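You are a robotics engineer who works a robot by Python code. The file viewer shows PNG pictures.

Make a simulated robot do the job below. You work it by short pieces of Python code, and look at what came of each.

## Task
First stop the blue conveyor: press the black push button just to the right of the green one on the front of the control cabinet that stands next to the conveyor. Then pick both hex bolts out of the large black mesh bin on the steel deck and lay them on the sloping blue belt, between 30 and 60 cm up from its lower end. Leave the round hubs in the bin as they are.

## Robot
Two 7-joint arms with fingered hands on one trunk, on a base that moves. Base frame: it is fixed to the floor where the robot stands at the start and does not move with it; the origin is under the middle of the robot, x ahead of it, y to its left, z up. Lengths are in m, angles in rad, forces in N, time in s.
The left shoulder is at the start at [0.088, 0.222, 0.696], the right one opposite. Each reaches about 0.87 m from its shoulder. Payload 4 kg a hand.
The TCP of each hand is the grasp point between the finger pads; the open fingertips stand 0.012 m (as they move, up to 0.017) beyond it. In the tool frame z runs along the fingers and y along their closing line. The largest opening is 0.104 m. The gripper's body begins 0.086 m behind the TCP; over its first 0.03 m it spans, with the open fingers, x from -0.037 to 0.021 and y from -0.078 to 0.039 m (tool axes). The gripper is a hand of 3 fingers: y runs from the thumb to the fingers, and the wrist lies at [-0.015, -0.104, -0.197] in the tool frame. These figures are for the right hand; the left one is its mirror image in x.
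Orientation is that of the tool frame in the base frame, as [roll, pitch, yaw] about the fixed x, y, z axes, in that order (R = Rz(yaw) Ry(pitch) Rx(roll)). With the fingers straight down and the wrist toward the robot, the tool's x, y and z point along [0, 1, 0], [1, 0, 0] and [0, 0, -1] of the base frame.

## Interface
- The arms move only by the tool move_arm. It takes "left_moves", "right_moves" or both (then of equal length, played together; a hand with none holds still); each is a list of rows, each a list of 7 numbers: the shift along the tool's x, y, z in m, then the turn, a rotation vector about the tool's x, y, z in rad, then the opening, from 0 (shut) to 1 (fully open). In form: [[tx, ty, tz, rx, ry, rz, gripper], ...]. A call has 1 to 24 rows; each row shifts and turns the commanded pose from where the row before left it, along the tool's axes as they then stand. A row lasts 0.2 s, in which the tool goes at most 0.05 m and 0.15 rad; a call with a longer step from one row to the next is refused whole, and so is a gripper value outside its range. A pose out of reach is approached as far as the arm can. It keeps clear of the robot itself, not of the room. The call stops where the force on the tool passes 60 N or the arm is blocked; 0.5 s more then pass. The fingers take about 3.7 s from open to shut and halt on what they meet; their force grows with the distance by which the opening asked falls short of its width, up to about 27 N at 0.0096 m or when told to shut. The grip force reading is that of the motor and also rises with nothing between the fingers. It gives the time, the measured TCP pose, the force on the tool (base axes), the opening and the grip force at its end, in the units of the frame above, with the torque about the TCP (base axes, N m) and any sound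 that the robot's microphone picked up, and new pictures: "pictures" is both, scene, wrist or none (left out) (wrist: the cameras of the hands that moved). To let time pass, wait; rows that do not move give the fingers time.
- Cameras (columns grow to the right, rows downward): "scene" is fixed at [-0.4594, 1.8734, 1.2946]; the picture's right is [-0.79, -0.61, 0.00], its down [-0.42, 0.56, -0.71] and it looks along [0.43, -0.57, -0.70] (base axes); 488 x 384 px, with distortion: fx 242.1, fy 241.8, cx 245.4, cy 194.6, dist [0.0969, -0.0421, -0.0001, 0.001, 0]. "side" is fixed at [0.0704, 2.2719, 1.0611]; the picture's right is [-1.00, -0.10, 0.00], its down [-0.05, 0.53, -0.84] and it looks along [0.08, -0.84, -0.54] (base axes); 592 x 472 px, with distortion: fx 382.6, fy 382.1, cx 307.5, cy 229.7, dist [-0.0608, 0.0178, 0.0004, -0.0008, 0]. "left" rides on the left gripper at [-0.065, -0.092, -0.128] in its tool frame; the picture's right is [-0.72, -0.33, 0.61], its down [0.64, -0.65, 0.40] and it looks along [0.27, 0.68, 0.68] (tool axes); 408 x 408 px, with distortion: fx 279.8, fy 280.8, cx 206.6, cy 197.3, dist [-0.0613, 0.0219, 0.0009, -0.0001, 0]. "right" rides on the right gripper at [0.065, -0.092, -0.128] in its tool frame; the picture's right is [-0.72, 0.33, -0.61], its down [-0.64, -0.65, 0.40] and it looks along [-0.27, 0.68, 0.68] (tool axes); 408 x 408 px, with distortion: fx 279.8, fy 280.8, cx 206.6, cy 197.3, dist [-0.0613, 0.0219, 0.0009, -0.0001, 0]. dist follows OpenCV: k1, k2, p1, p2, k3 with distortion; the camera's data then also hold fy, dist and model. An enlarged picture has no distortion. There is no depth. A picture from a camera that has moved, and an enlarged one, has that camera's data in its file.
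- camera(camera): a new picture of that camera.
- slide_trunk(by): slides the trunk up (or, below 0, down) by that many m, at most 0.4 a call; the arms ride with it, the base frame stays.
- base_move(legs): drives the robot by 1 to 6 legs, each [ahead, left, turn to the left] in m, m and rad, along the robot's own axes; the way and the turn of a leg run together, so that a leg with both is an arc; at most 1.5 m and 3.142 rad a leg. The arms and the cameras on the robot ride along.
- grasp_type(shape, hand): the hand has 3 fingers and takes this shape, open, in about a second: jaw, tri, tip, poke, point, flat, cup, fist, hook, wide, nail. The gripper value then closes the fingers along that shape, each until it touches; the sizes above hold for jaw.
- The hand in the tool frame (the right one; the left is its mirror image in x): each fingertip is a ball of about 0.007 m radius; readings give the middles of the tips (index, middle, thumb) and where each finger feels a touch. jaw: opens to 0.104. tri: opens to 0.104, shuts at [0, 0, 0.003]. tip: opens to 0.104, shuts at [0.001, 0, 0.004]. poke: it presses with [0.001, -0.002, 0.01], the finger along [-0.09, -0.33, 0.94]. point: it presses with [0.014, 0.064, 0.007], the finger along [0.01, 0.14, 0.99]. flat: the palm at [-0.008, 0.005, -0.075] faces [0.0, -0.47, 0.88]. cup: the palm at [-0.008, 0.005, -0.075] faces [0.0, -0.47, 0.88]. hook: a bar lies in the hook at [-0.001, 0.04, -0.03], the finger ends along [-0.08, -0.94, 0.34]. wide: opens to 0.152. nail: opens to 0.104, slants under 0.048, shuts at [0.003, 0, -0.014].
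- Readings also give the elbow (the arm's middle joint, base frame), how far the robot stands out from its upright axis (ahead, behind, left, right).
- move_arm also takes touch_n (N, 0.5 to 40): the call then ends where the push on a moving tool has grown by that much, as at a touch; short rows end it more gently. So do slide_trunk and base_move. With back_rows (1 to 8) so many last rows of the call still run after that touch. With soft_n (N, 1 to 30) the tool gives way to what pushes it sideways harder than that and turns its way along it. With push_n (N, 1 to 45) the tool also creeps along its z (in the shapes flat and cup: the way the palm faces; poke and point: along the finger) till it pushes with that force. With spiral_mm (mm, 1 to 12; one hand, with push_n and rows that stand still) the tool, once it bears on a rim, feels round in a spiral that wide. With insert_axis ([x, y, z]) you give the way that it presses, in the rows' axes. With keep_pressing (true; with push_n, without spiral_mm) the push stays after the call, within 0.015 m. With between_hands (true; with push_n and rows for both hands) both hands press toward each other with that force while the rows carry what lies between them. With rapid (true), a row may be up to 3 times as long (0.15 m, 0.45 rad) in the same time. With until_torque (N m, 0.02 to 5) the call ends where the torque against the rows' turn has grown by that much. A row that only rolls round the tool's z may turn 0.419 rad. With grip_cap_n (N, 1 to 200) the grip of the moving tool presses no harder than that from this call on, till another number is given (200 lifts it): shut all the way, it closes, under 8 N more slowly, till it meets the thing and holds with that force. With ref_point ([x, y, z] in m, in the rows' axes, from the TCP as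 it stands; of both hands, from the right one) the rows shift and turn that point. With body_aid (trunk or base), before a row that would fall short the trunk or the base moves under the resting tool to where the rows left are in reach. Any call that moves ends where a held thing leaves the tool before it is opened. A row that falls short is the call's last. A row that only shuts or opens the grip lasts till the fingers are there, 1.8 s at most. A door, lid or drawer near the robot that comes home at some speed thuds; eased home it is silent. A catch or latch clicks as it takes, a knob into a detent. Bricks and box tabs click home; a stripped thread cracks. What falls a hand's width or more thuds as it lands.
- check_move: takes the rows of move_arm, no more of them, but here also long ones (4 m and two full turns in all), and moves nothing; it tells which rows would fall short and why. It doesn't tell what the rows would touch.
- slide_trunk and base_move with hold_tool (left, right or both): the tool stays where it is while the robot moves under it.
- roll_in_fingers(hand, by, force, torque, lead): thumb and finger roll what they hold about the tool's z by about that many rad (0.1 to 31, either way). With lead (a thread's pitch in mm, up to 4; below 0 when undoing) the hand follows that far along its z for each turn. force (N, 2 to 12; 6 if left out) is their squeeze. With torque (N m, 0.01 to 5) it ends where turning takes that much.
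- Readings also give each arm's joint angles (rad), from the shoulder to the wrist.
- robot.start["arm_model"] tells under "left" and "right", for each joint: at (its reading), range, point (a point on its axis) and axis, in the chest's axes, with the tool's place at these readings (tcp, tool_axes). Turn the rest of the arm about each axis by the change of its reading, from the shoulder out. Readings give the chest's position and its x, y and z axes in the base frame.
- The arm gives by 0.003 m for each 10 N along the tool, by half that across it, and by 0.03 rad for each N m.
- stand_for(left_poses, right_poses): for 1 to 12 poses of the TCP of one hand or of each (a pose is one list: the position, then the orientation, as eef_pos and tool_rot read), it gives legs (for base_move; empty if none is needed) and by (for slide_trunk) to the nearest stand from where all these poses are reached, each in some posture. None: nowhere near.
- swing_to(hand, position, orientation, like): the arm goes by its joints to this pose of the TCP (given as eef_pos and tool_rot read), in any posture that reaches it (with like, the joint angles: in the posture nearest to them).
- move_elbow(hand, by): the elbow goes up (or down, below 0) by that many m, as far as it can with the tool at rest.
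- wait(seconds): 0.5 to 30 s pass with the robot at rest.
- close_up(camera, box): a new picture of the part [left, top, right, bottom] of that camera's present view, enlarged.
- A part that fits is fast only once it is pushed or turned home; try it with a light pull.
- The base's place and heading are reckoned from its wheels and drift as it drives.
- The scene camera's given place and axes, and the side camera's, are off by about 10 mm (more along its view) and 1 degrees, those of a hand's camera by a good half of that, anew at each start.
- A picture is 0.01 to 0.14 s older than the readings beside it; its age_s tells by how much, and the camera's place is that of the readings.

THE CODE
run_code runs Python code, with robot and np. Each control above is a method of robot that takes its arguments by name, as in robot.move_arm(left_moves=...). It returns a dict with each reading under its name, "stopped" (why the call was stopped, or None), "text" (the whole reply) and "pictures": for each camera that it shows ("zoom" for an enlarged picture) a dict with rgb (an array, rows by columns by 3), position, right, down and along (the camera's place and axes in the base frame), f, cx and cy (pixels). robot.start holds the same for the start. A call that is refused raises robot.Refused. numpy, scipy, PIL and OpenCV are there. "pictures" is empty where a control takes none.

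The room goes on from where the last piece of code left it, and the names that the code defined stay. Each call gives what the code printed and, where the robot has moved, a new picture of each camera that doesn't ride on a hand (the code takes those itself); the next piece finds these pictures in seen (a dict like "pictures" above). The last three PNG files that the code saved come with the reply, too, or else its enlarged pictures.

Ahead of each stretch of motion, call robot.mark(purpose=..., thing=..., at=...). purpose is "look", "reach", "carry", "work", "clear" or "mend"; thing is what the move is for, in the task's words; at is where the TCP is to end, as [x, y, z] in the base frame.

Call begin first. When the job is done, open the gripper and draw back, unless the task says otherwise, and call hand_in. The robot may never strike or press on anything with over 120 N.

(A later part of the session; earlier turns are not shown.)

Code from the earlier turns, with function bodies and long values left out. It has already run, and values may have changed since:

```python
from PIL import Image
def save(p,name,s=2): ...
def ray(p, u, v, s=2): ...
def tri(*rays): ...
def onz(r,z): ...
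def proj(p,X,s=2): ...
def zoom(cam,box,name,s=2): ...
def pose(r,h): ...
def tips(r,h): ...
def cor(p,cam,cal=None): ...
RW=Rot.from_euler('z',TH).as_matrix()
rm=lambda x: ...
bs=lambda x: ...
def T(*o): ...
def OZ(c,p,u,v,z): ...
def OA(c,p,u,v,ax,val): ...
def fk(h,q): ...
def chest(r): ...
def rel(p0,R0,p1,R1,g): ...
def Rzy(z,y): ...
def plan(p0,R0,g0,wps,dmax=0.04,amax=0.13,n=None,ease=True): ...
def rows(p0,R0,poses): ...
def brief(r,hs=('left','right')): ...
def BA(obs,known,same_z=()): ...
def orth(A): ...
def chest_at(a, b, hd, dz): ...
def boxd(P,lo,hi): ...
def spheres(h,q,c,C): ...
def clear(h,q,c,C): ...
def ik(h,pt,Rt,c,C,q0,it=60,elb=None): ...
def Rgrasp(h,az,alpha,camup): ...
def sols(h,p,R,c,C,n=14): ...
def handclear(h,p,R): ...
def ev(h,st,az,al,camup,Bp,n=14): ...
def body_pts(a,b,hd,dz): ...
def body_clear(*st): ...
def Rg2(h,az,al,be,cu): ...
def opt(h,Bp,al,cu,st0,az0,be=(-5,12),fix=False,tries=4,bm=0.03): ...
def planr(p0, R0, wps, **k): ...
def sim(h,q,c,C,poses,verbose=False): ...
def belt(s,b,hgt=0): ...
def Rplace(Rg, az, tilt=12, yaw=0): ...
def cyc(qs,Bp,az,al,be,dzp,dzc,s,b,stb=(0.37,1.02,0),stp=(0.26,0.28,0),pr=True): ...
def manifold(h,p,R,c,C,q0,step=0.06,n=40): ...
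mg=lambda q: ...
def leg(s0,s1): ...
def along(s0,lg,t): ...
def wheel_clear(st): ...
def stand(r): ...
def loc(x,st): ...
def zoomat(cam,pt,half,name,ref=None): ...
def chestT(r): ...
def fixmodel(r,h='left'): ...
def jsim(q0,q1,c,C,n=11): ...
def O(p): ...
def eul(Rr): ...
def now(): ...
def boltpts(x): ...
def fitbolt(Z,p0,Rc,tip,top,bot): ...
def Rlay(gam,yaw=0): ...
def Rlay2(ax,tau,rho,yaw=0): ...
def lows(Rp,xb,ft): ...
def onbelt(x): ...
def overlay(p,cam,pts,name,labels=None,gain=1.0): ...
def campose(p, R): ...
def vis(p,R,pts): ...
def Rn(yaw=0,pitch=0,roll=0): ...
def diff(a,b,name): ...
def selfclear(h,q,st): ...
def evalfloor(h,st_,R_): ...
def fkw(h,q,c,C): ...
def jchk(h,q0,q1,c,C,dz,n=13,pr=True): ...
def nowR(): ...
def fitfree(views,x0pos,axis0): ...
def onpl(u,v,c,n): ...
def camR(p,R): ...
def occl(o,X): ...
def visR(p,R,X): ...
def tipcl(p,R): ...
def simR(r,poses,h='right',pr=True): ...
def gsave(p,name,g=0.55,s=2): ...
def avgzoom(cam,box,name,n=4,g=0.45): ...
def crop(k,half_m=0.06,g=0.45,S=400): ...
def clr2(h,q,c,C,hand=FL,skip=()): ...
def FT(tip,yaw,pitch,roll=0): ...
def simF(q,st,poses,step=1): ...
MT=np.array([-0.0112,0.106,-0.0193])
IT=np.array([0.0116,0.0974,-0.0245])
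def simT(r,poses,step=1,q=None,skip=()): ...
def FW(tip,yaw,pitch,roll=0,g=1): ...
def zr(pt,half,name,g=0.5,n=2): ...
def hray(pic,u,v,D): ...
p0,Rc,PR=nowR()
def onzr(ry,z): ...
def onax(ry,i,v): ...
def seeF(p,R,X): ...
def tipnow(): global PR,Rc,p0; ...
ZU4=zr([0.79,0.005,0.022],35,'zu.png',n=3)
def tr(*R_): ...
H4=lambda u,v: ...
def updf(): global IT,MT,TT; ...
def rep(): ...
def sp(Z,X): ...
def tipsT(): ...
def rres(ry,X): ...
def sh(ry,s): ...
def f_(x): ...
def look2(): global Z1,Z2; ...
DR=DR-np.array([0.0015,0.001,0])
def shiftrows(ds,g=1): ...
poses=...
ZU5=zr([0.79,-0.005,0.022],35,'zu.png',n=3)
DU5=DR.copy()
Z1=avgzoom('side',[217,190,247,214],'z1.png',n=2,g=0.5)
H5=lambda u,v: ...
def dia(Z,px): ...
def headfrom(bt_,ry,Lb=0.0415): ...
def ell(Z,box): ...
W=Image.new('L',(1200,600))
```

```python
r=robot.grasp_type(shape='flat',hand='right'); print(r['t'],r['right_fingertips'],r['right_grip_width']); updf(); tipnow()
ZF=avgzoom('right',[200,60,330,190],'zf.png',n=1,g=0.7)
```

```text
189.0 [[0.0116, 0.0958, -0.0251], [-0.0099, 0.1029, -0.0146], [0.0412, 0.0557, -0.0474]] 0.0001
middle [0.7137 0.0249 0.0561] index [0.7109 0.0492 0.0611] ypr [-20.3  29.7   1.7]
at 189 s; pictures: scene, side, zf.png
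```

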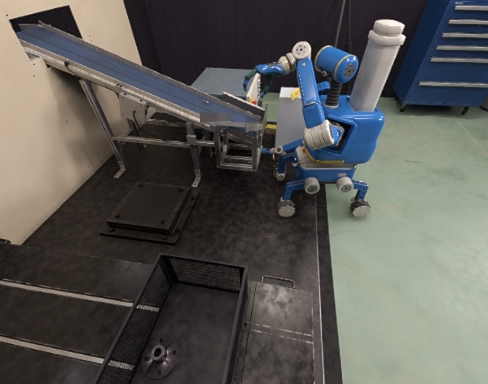

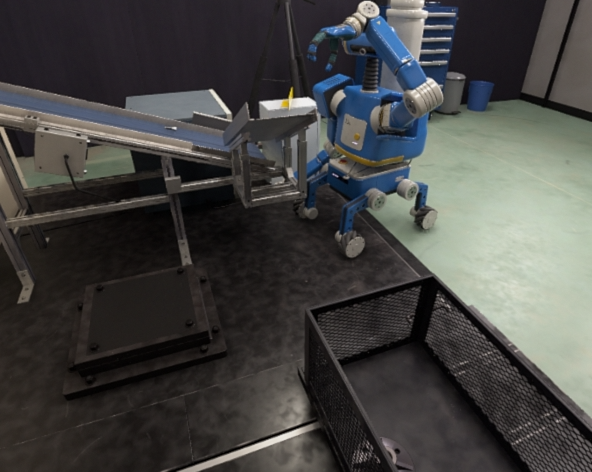

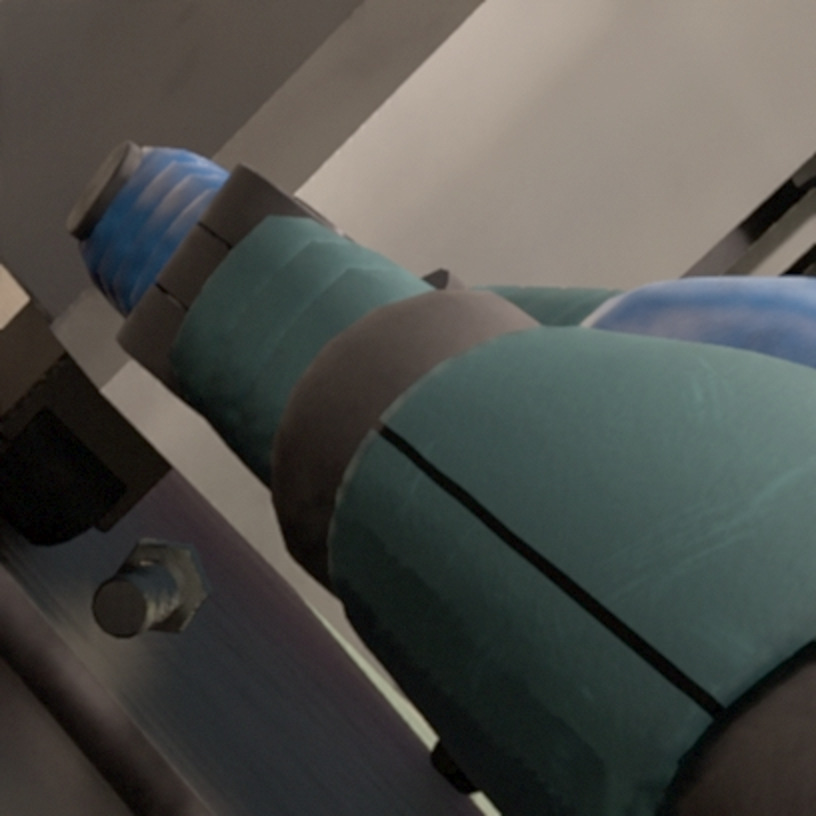

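```python
def FM(a,b,zi,yaw=-20,pit=29,rol=0):
    R=Rn(yaw,pit,rol); p=np.array([a,b,0])-R@MT; p[2]=zi-(R@IT)[2]; return (O(p),RW@R,1)
poses=[FM(0.716,0.027,0.050),FM(0.722,0.028,0.036),FM(0.732,0.027,0.027),FM(0.745,0.023,0.0232),FM(0.758,0.0195,0.0224),FM(0.772,0.0155,0.0222),FM(0.784,0.012,0.0222),FM(0.7915,0.0095,0.0222)]
rw=rows(p0,Rc,poses)
r=robot.move_arm(right_moves=rw[:4]); rep(); tipnow()
if r['stopped'] is None:
    r=robot.move_arm(right_moves=rows(p0,Rc,poses[4:]),touch_n=3.5); rep(); updf(); tipnow(); look2()
```

```text
t 190.2 stopped None F room [-0.1  0.7  0.2] M [-0.01  0.02 -0.02] tips [[0.0116, 0.0958, -0.0251], [-0.0104, 0.1039, -0.0168], [0.0412, 0.0557, -0.0474]] touch None q [-0.185, 0.424, -0.094, 0.965, 1.215, 0.38, -0.518] elbow [0.28  0.151 0.304] trunk [-0.013, 0.927]
['stops so far: 1']
middle [0.7455 0.0216 0.0178] index [0.7423 0.0457 0.0234] ypr [-20.1  29.1   0.2]
t 193.2 stopped None F room [-0.9 -0.   0.4] M [ 0.01  0.   -0.01] tips [[0.0116, 0.0958, -0.0251], [-0.0113, 0.1064, -0.02], [0.0408, 0.0565, -0.0474]] touch None q [-0.028, 0.463, -0.155, 0.77, 1.173, 0.389, -0.398] elbow [0.334 0.149 0.308] trunk [-0.013, 0.927]
['stops so far: 1']
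middle [0.7899 0.0111 0.0202] index [0.7868 0.0367 0.0195] ypr [-20.1  29.    0.1]
pred side [array([571., 453.]), array([529., 395.]), array([782., 522.])] scene [array([354., 393.]), array([360., 339.]), array([440., 490.])]
at 193 s; pictures: scene, side, z1.png, z2.png
```

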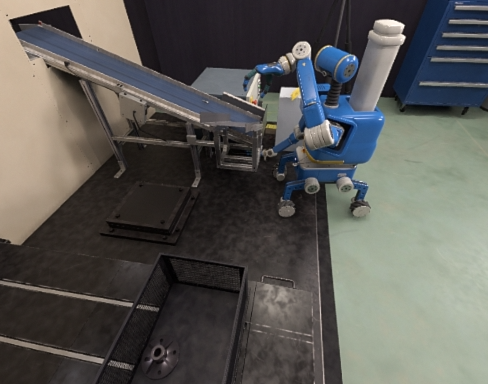

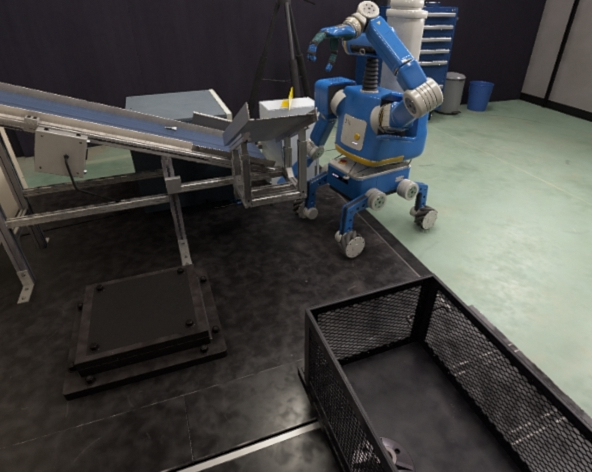

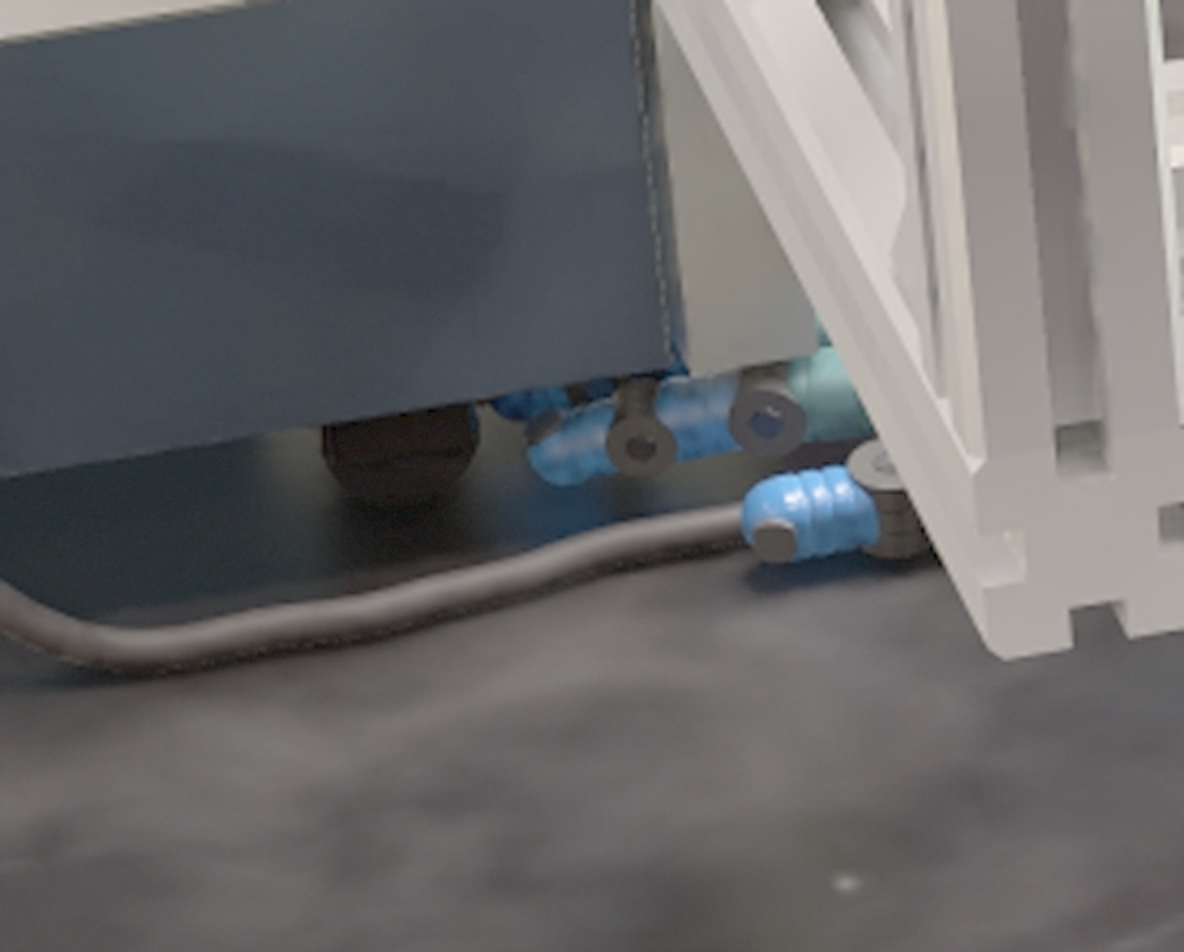

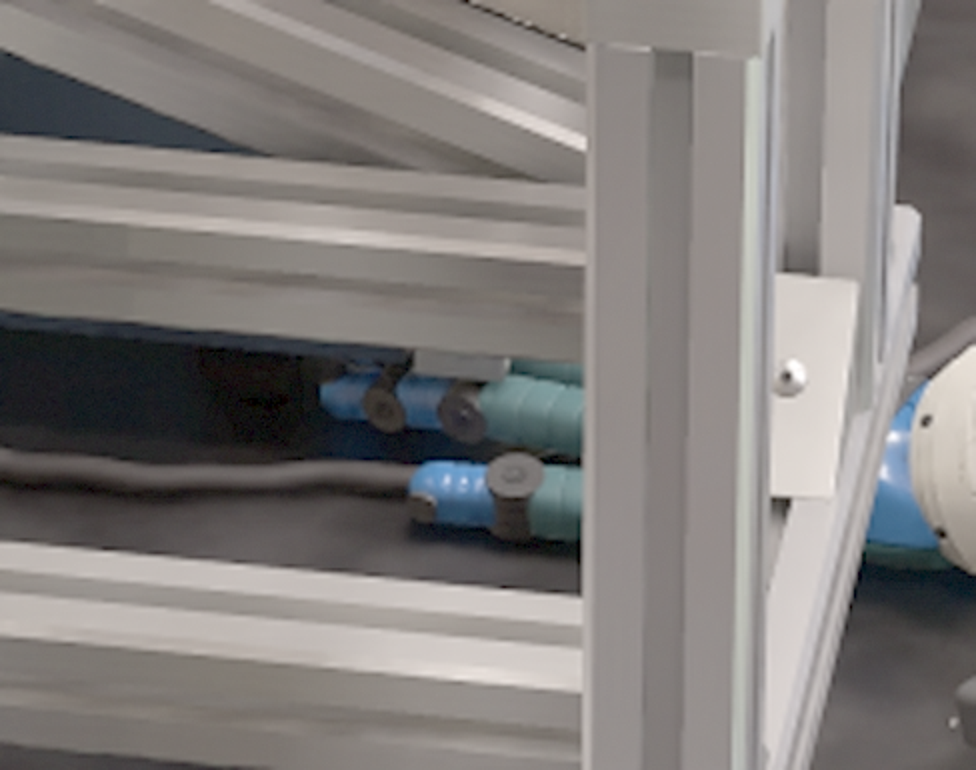

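```python
r=robot.move_arm(right_moves=shiftrows([[0.002,-0.0025,0],[0.0015,-0.0025,0]]),touch_n=3); rep(); updf(); tipnow(); look2()
```

```text
t 194.4 stopped stopped in row 2 (right hand): the force on the tool changed by as much as was asked; the commanded pose now lies on the row's line, as far along as the tool got F room [-1.   0.2 -0.1] M [-0.   -0.08  0.  ] tips [[0.0116, 0.0958, -0.0251], [-0.0108, 0.1064, -0.019], [0.0406, 0.0561, -0.0469]] touch [None, [-0.0059, 0.1135, -0.0178], None] q [-0.007, 0.475, -0.176, 0.735, 1.159, 0.4, -0.36] elbow [0.339 0.148 0.31 ] trunk [-0.013, 0.927]
['stops so far: 1', "stopped in row 2 (right hand): the force on the tool changed by as much as was asked; the commanded pose now lies on the row's line, as far along as the tool got"]
middle [0.7945 0.0053 0.0208] index [0.7907 0.0305 0.0209] ypr [-20.   29.    0.2]
pred side [array([544., 436.]), array([500., 383.]), array([755., 507.])] scene [array([344., 375.]), array([348., 324.]), array([431., 474.])]
at 194 s; pictures: scene, side, z1.png, z2.png
```

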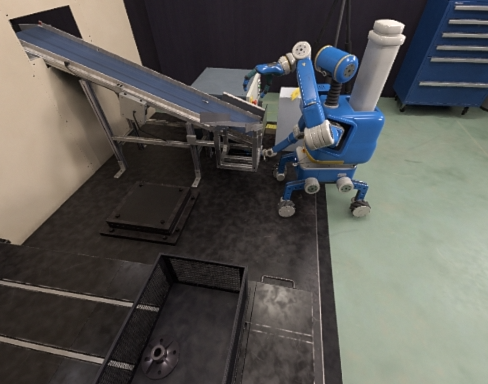

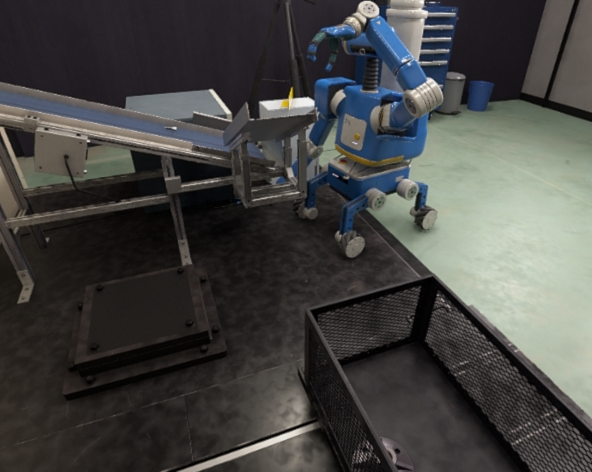

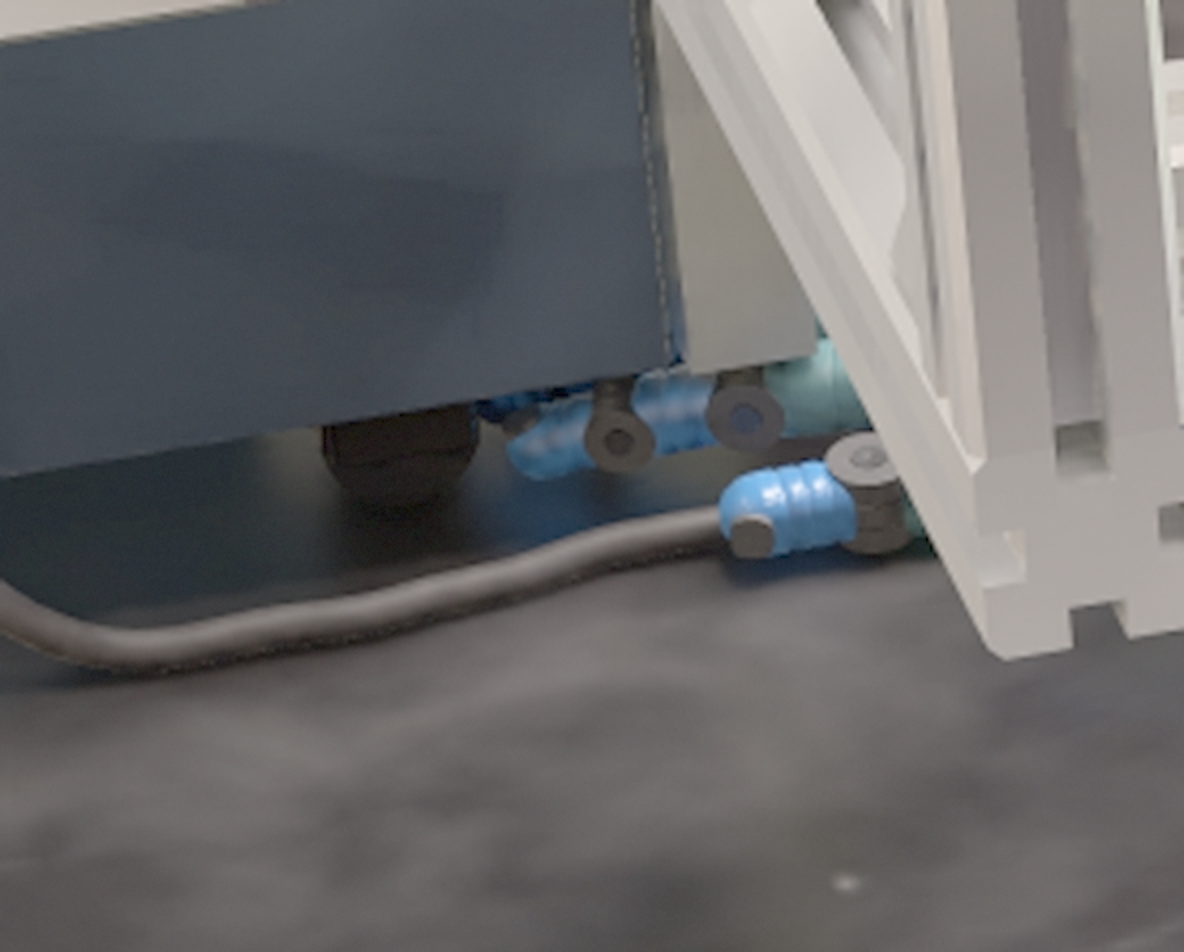

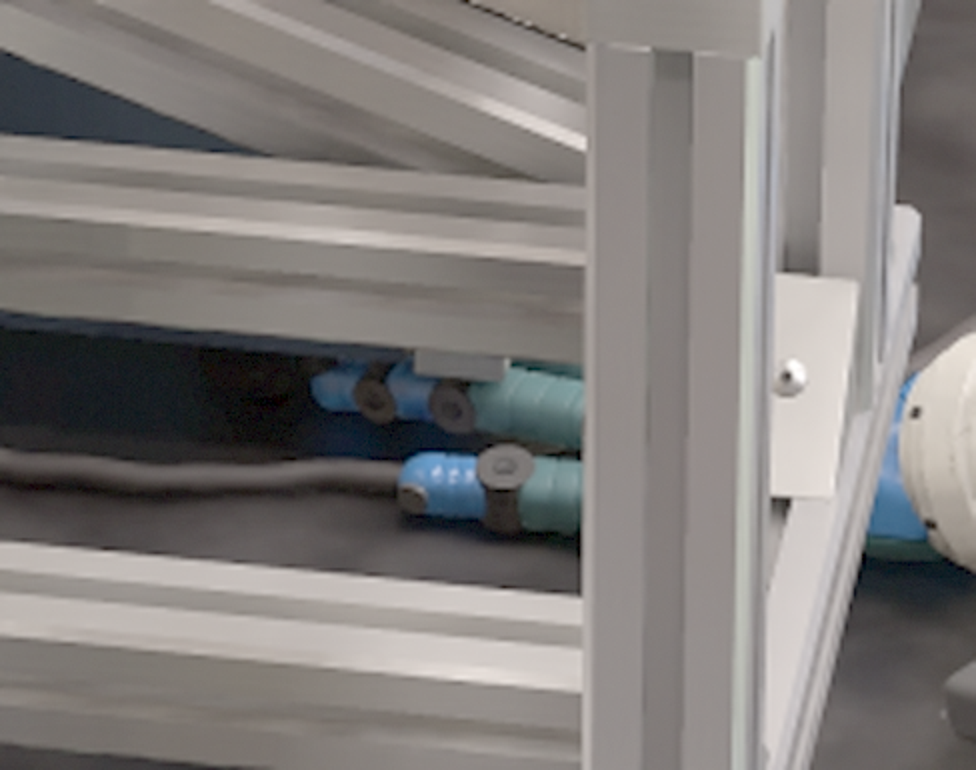

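```python
ds=[[-0.0009,-0.0012,-0.0004],[-0.0002,-0.002,-0.0004],[-0.0015,-0.003,0],[-0.0016,-0.003,0],[-0.0014,-0.003,0],[-0.0011,-0.0035,0],[-0.0008,-0.0035,0]]
r=robot.move_arm(right_moves=shiftrows(ds),touch_n=5); rep(); updf(); tipnow(); look2()
```

```text
t 196.2 stopped stopped in row 6 (right hand): the force on the tool changed by as much as was asked; the commanded pose now lies on the row's line, as far along as the tool got F room [ 3.   1.6 -0.1] M [-0.17  0.18  0.06] tips [[0.0116, 0.0958, -0.0251], [-0.0109, 0.1068, -0.0197], [0.0395, 0.0562, -0.0465]] touch [None, [-0.0099, 0.0676, -0.0664], None] q [-0.005, 0.489, -0.188, 0.723, 1.148, 0.398, -0.332] elbow [0.339 0.146 0.312] trunk [-0.013, 0.927]
['stops so far: 1', "stopped in row 6 (right hand): the force on the tool changed by as much as was asked; the commanded pose now lies on the row's line, as far along as the tool got"]
middle [ 0.7933 -0.0002  0.019 ] index [0.7895 0.0251 0.0182] ypr [-19.7  28.8   0.5]
pred side [array([546., 435.]), array([501., 378.]), array([757., 504.])] scene [array([352., 373.]), array([356., 319.]), array([441., 469.])]
at 196 s; pictures: scene, side, z1.png, z2.png
```

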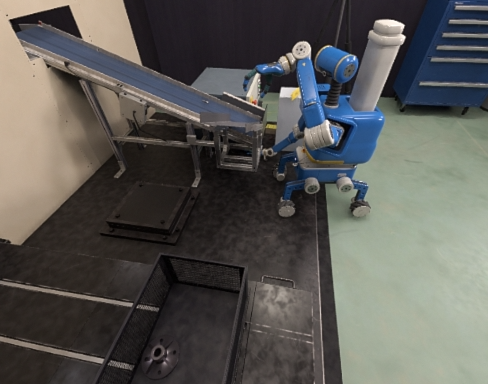

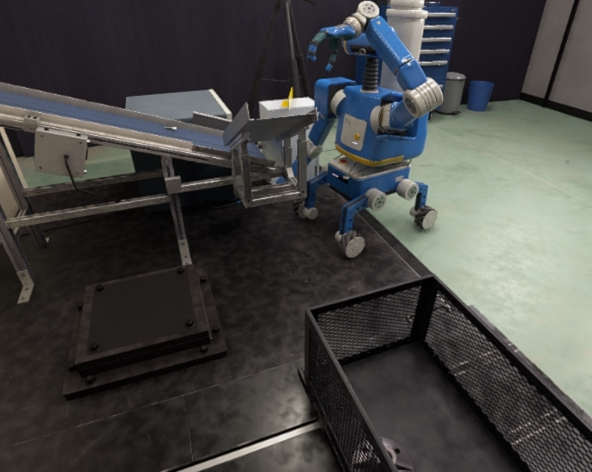

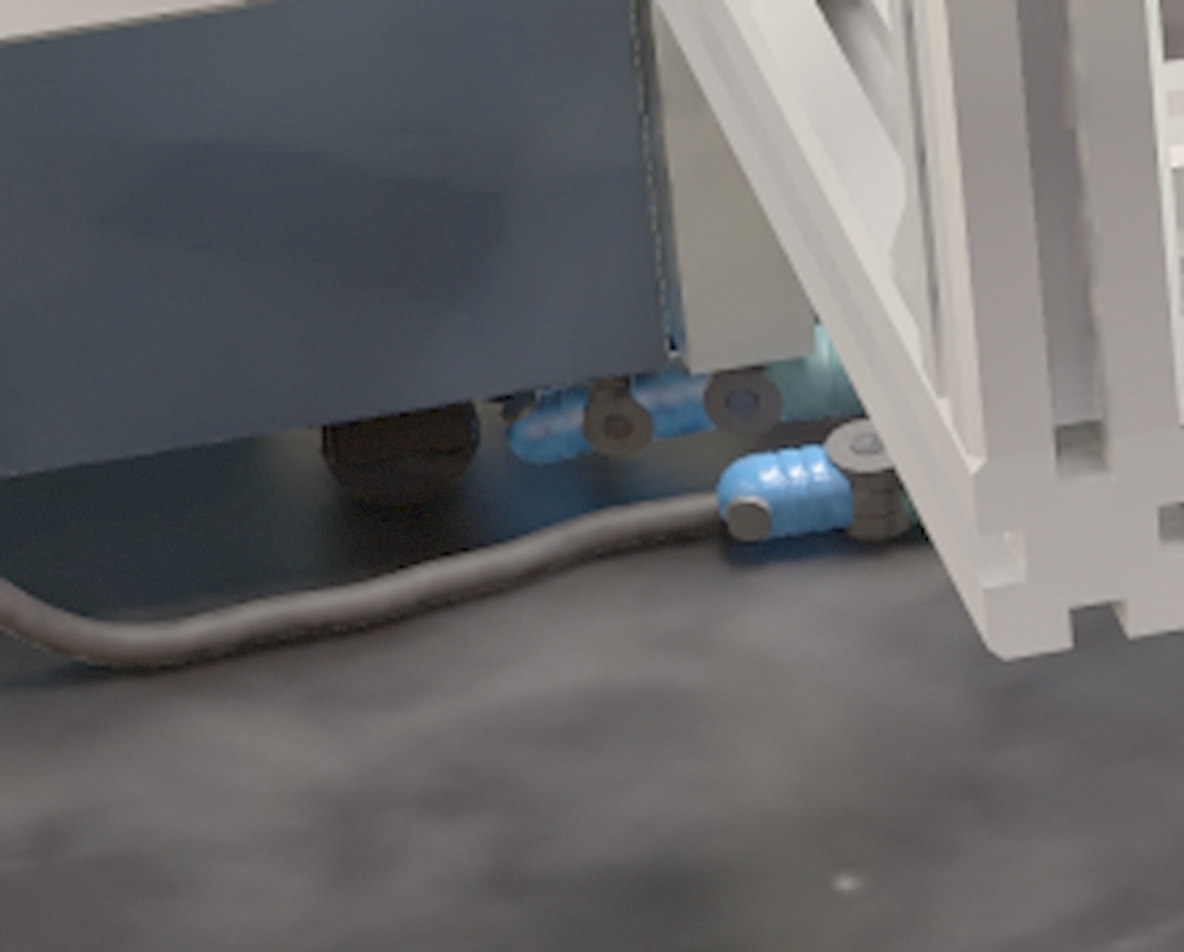

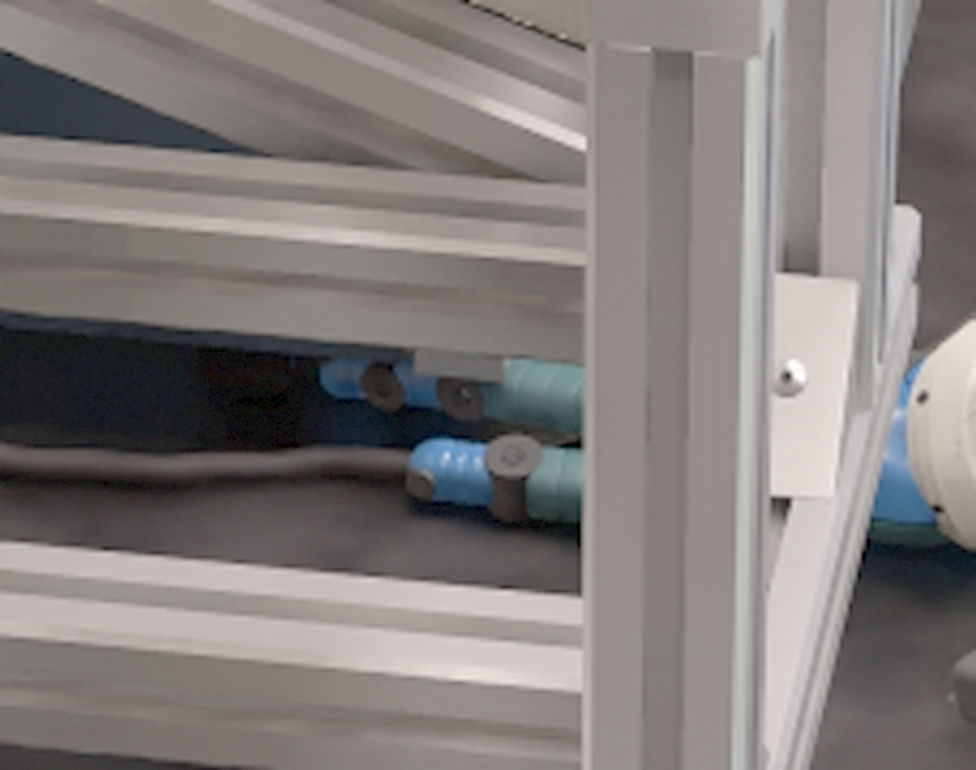

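```python
r=robot.move_arm(right_moves=shiftrows([[0,0.002,-0.0003],[-0.002,0.001,-0.0002],[-0.002,0,0]])); rep(); updf(); tipnow(); look2()
```

```text
t 197.3 stopped None F room [0.9 1.1 1.4] M [-0.09  0.04  0.03] tips [[0.0116, 0.0958, -0.0251], [-0.0116, 0.1056, -0.0186], [0.0377, 0.0568, -0.0474]] touch None q [-0.026, 0.48, -0.176, 0.749, 1.152, 0.4, -0.347] elbow [0.334 0.146 0.311] trunk [-0.013, 0.927]
['stops so far: 1']
middle [0.7864 0.0023 0.0191] index [0.7833 0.0281 0.0199] ypr [-19.9  28.9   0.4]
pred side [array([579., 429.]), array([538., 378.]), array([790., 489.])] scene [array([372., 376.]), array([378., 326.]), array([463., 466.])]
at 197 s; pictures: scene, side, z1.png, z2.png
```

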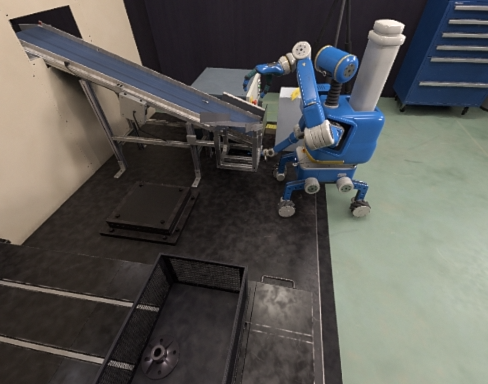

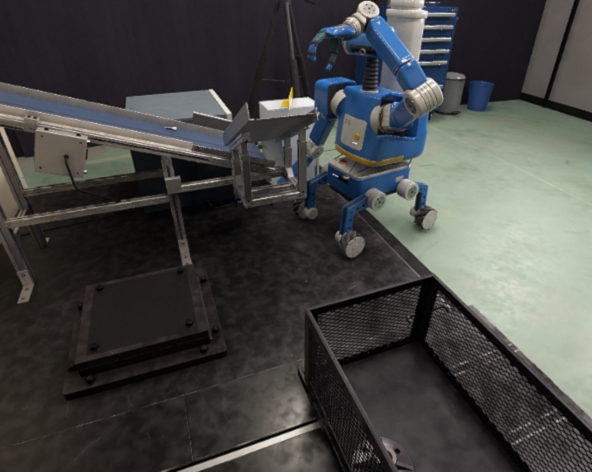

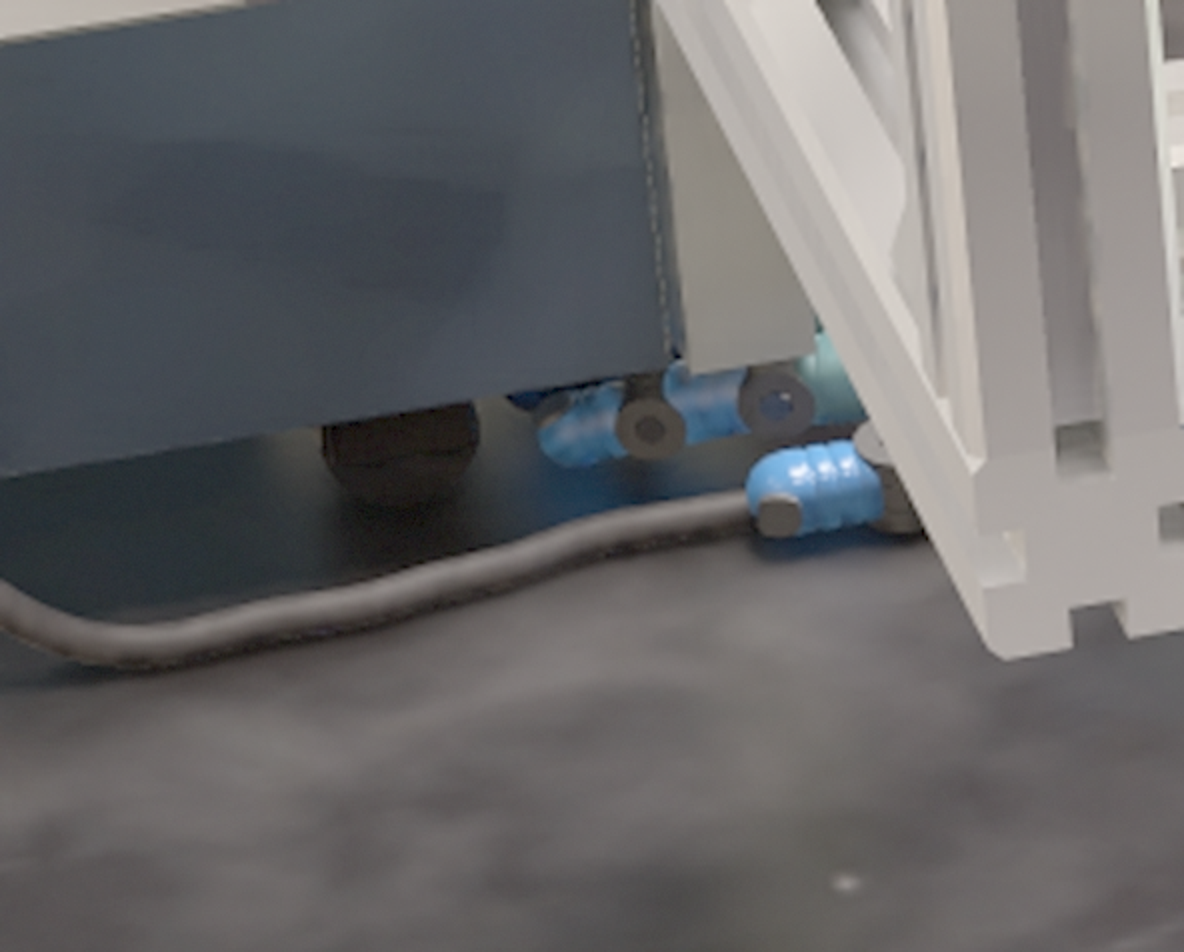

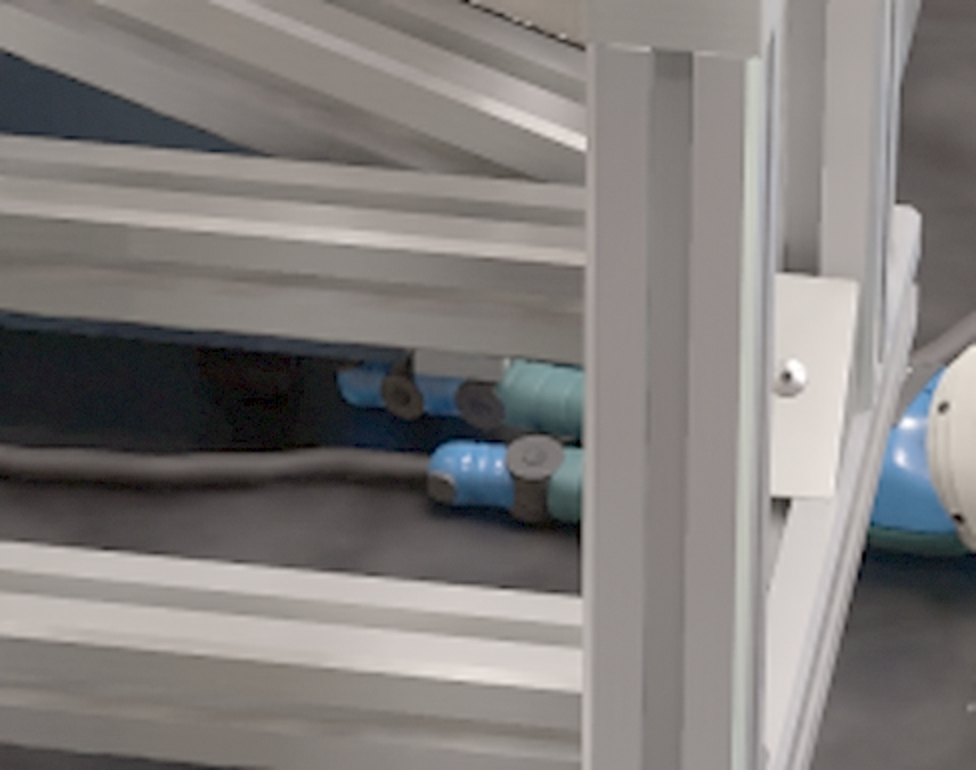

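```python
ds=[[0.001,-0.003,0],[0.0005,-0.003,0],[-0.0003,-0.003,0],[-0.0005,-0.003,0],[-0.0006,-0.003,0],[-0.0006,-0.003,0]]
r=robot.move_arm(right_moves=shiftrows(ds),touch_n=6); rep(); updf(); tipnow(); look2()
```

```text
t 199.0 stopped None F room [3.6 4.9 1.5] M [-0.25  0.13  0.13] tips [[0.0116, 0.0958, -0.0251], [-0.0116, 0.1056, -0.0186], [0.0422, 0.0567, -0.0464]] touch None q [0.0, 0.517, -0.23, 0.686, 1.117, 0.421, -0.246] elbow [0.343 0.138 0.317] trunk [-0.013, 0.927]
['stops so far: 1']
middle [ 0.787  -0.0132  0.0198] index [0.7838 0.0126 0.0205] ypr [-19.4  29.1   0.6]
pred side [array([561., 392.]), array([519., 341.]), array([767., 467.])] scene [array([380., 343.]), array([386., 294.]), array([463., 443.])]
at 199 s; pictures: scene, side, z1.png, z2.png
```

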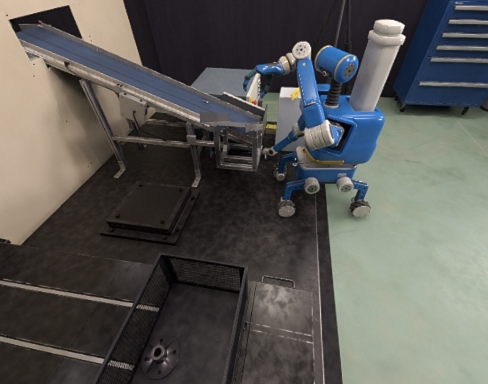

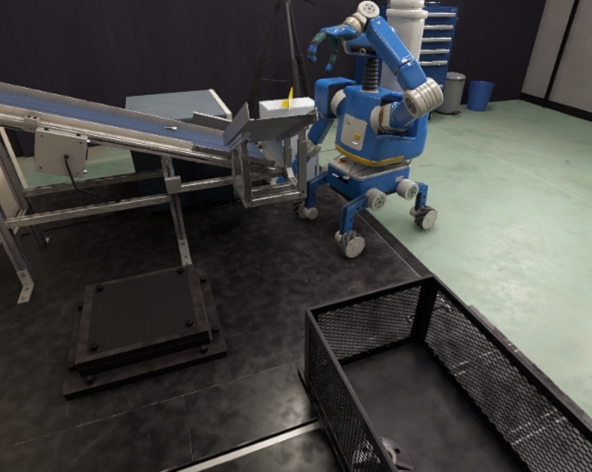

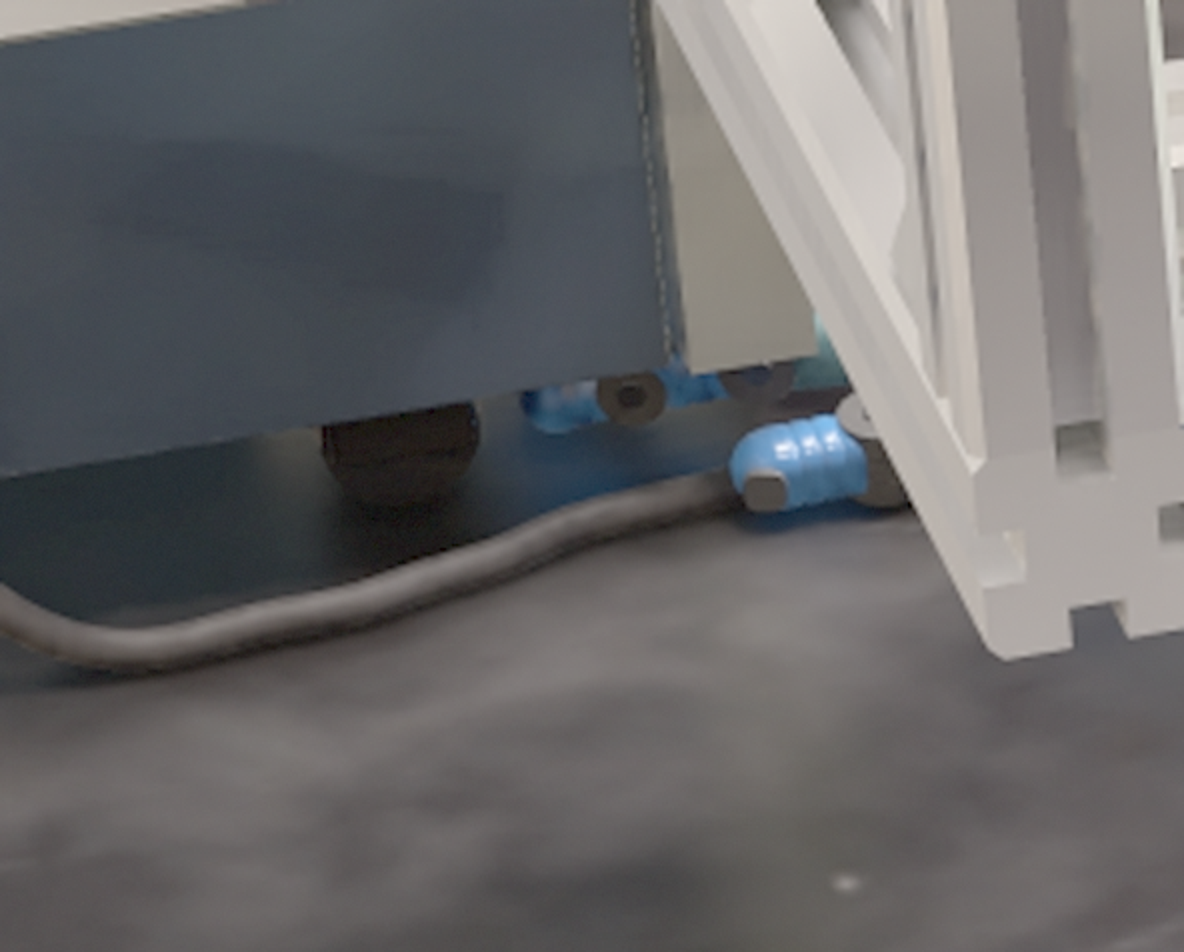

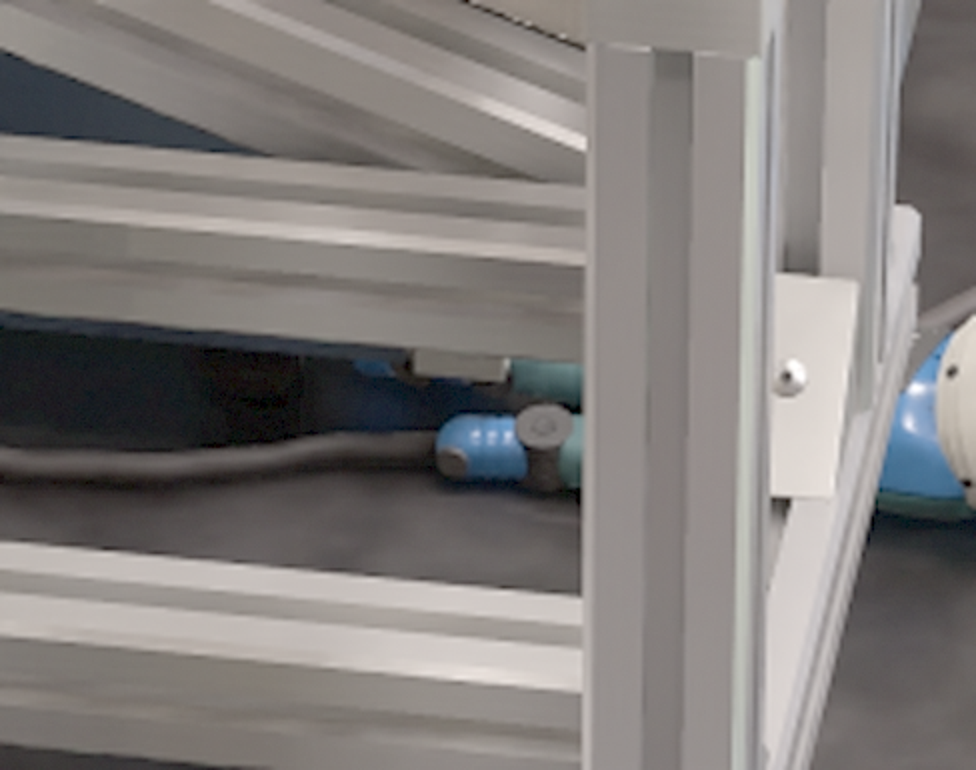

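```python
poses=[FM(0.784,-0.006,0.0203),FM(0.775,0.002,0.0203),FM(0.760,0.008,0.0205),FM(0.744,0.012,0.022),FM(0.730,0.014,0.027),FM(0.720,0.012,0.037),FM(0.716,0.006,0.049),FM(0.715,0.0,0.058)]
r=robot.move_arm(right_moves=rows(p0,Rc,poses)); rep(); updf(); tipnow(); gsave(PR,'right.png',0.7)
ZU6=zr([0.79,-0.015,0.022],35,'zu.png',n=3); DU6=DR.copy()
Z1=avgzoom('side',[217,190,247,214],'z1.png',n=2,g=0.5)
```

```text
t 201.8 stopped None F room [ 1.5 -0.6  0.1] M [-0.02  0.01  0.02] tips [[0.0116, 0.0958, -0.0251], [-0.0116, 0.1056, -0.0186], [0.0399, 0.0563, -0.0468]] touch None q [-0.344, 0.407, 0.056, 1.197, 1.239, 0.25, -0.614] elbow [0.223 0.143 0.313] trunk [-0.013, 0.927]
['stops so far: 1']
middle [ 0.7133 -0.0015  0.0551] index [0.7103 0.0243 0.0564] ypr [-20.5  28.7  -0.7]
at 202 s; pictures: scene, side, right.png, zu.png, z1.png
```

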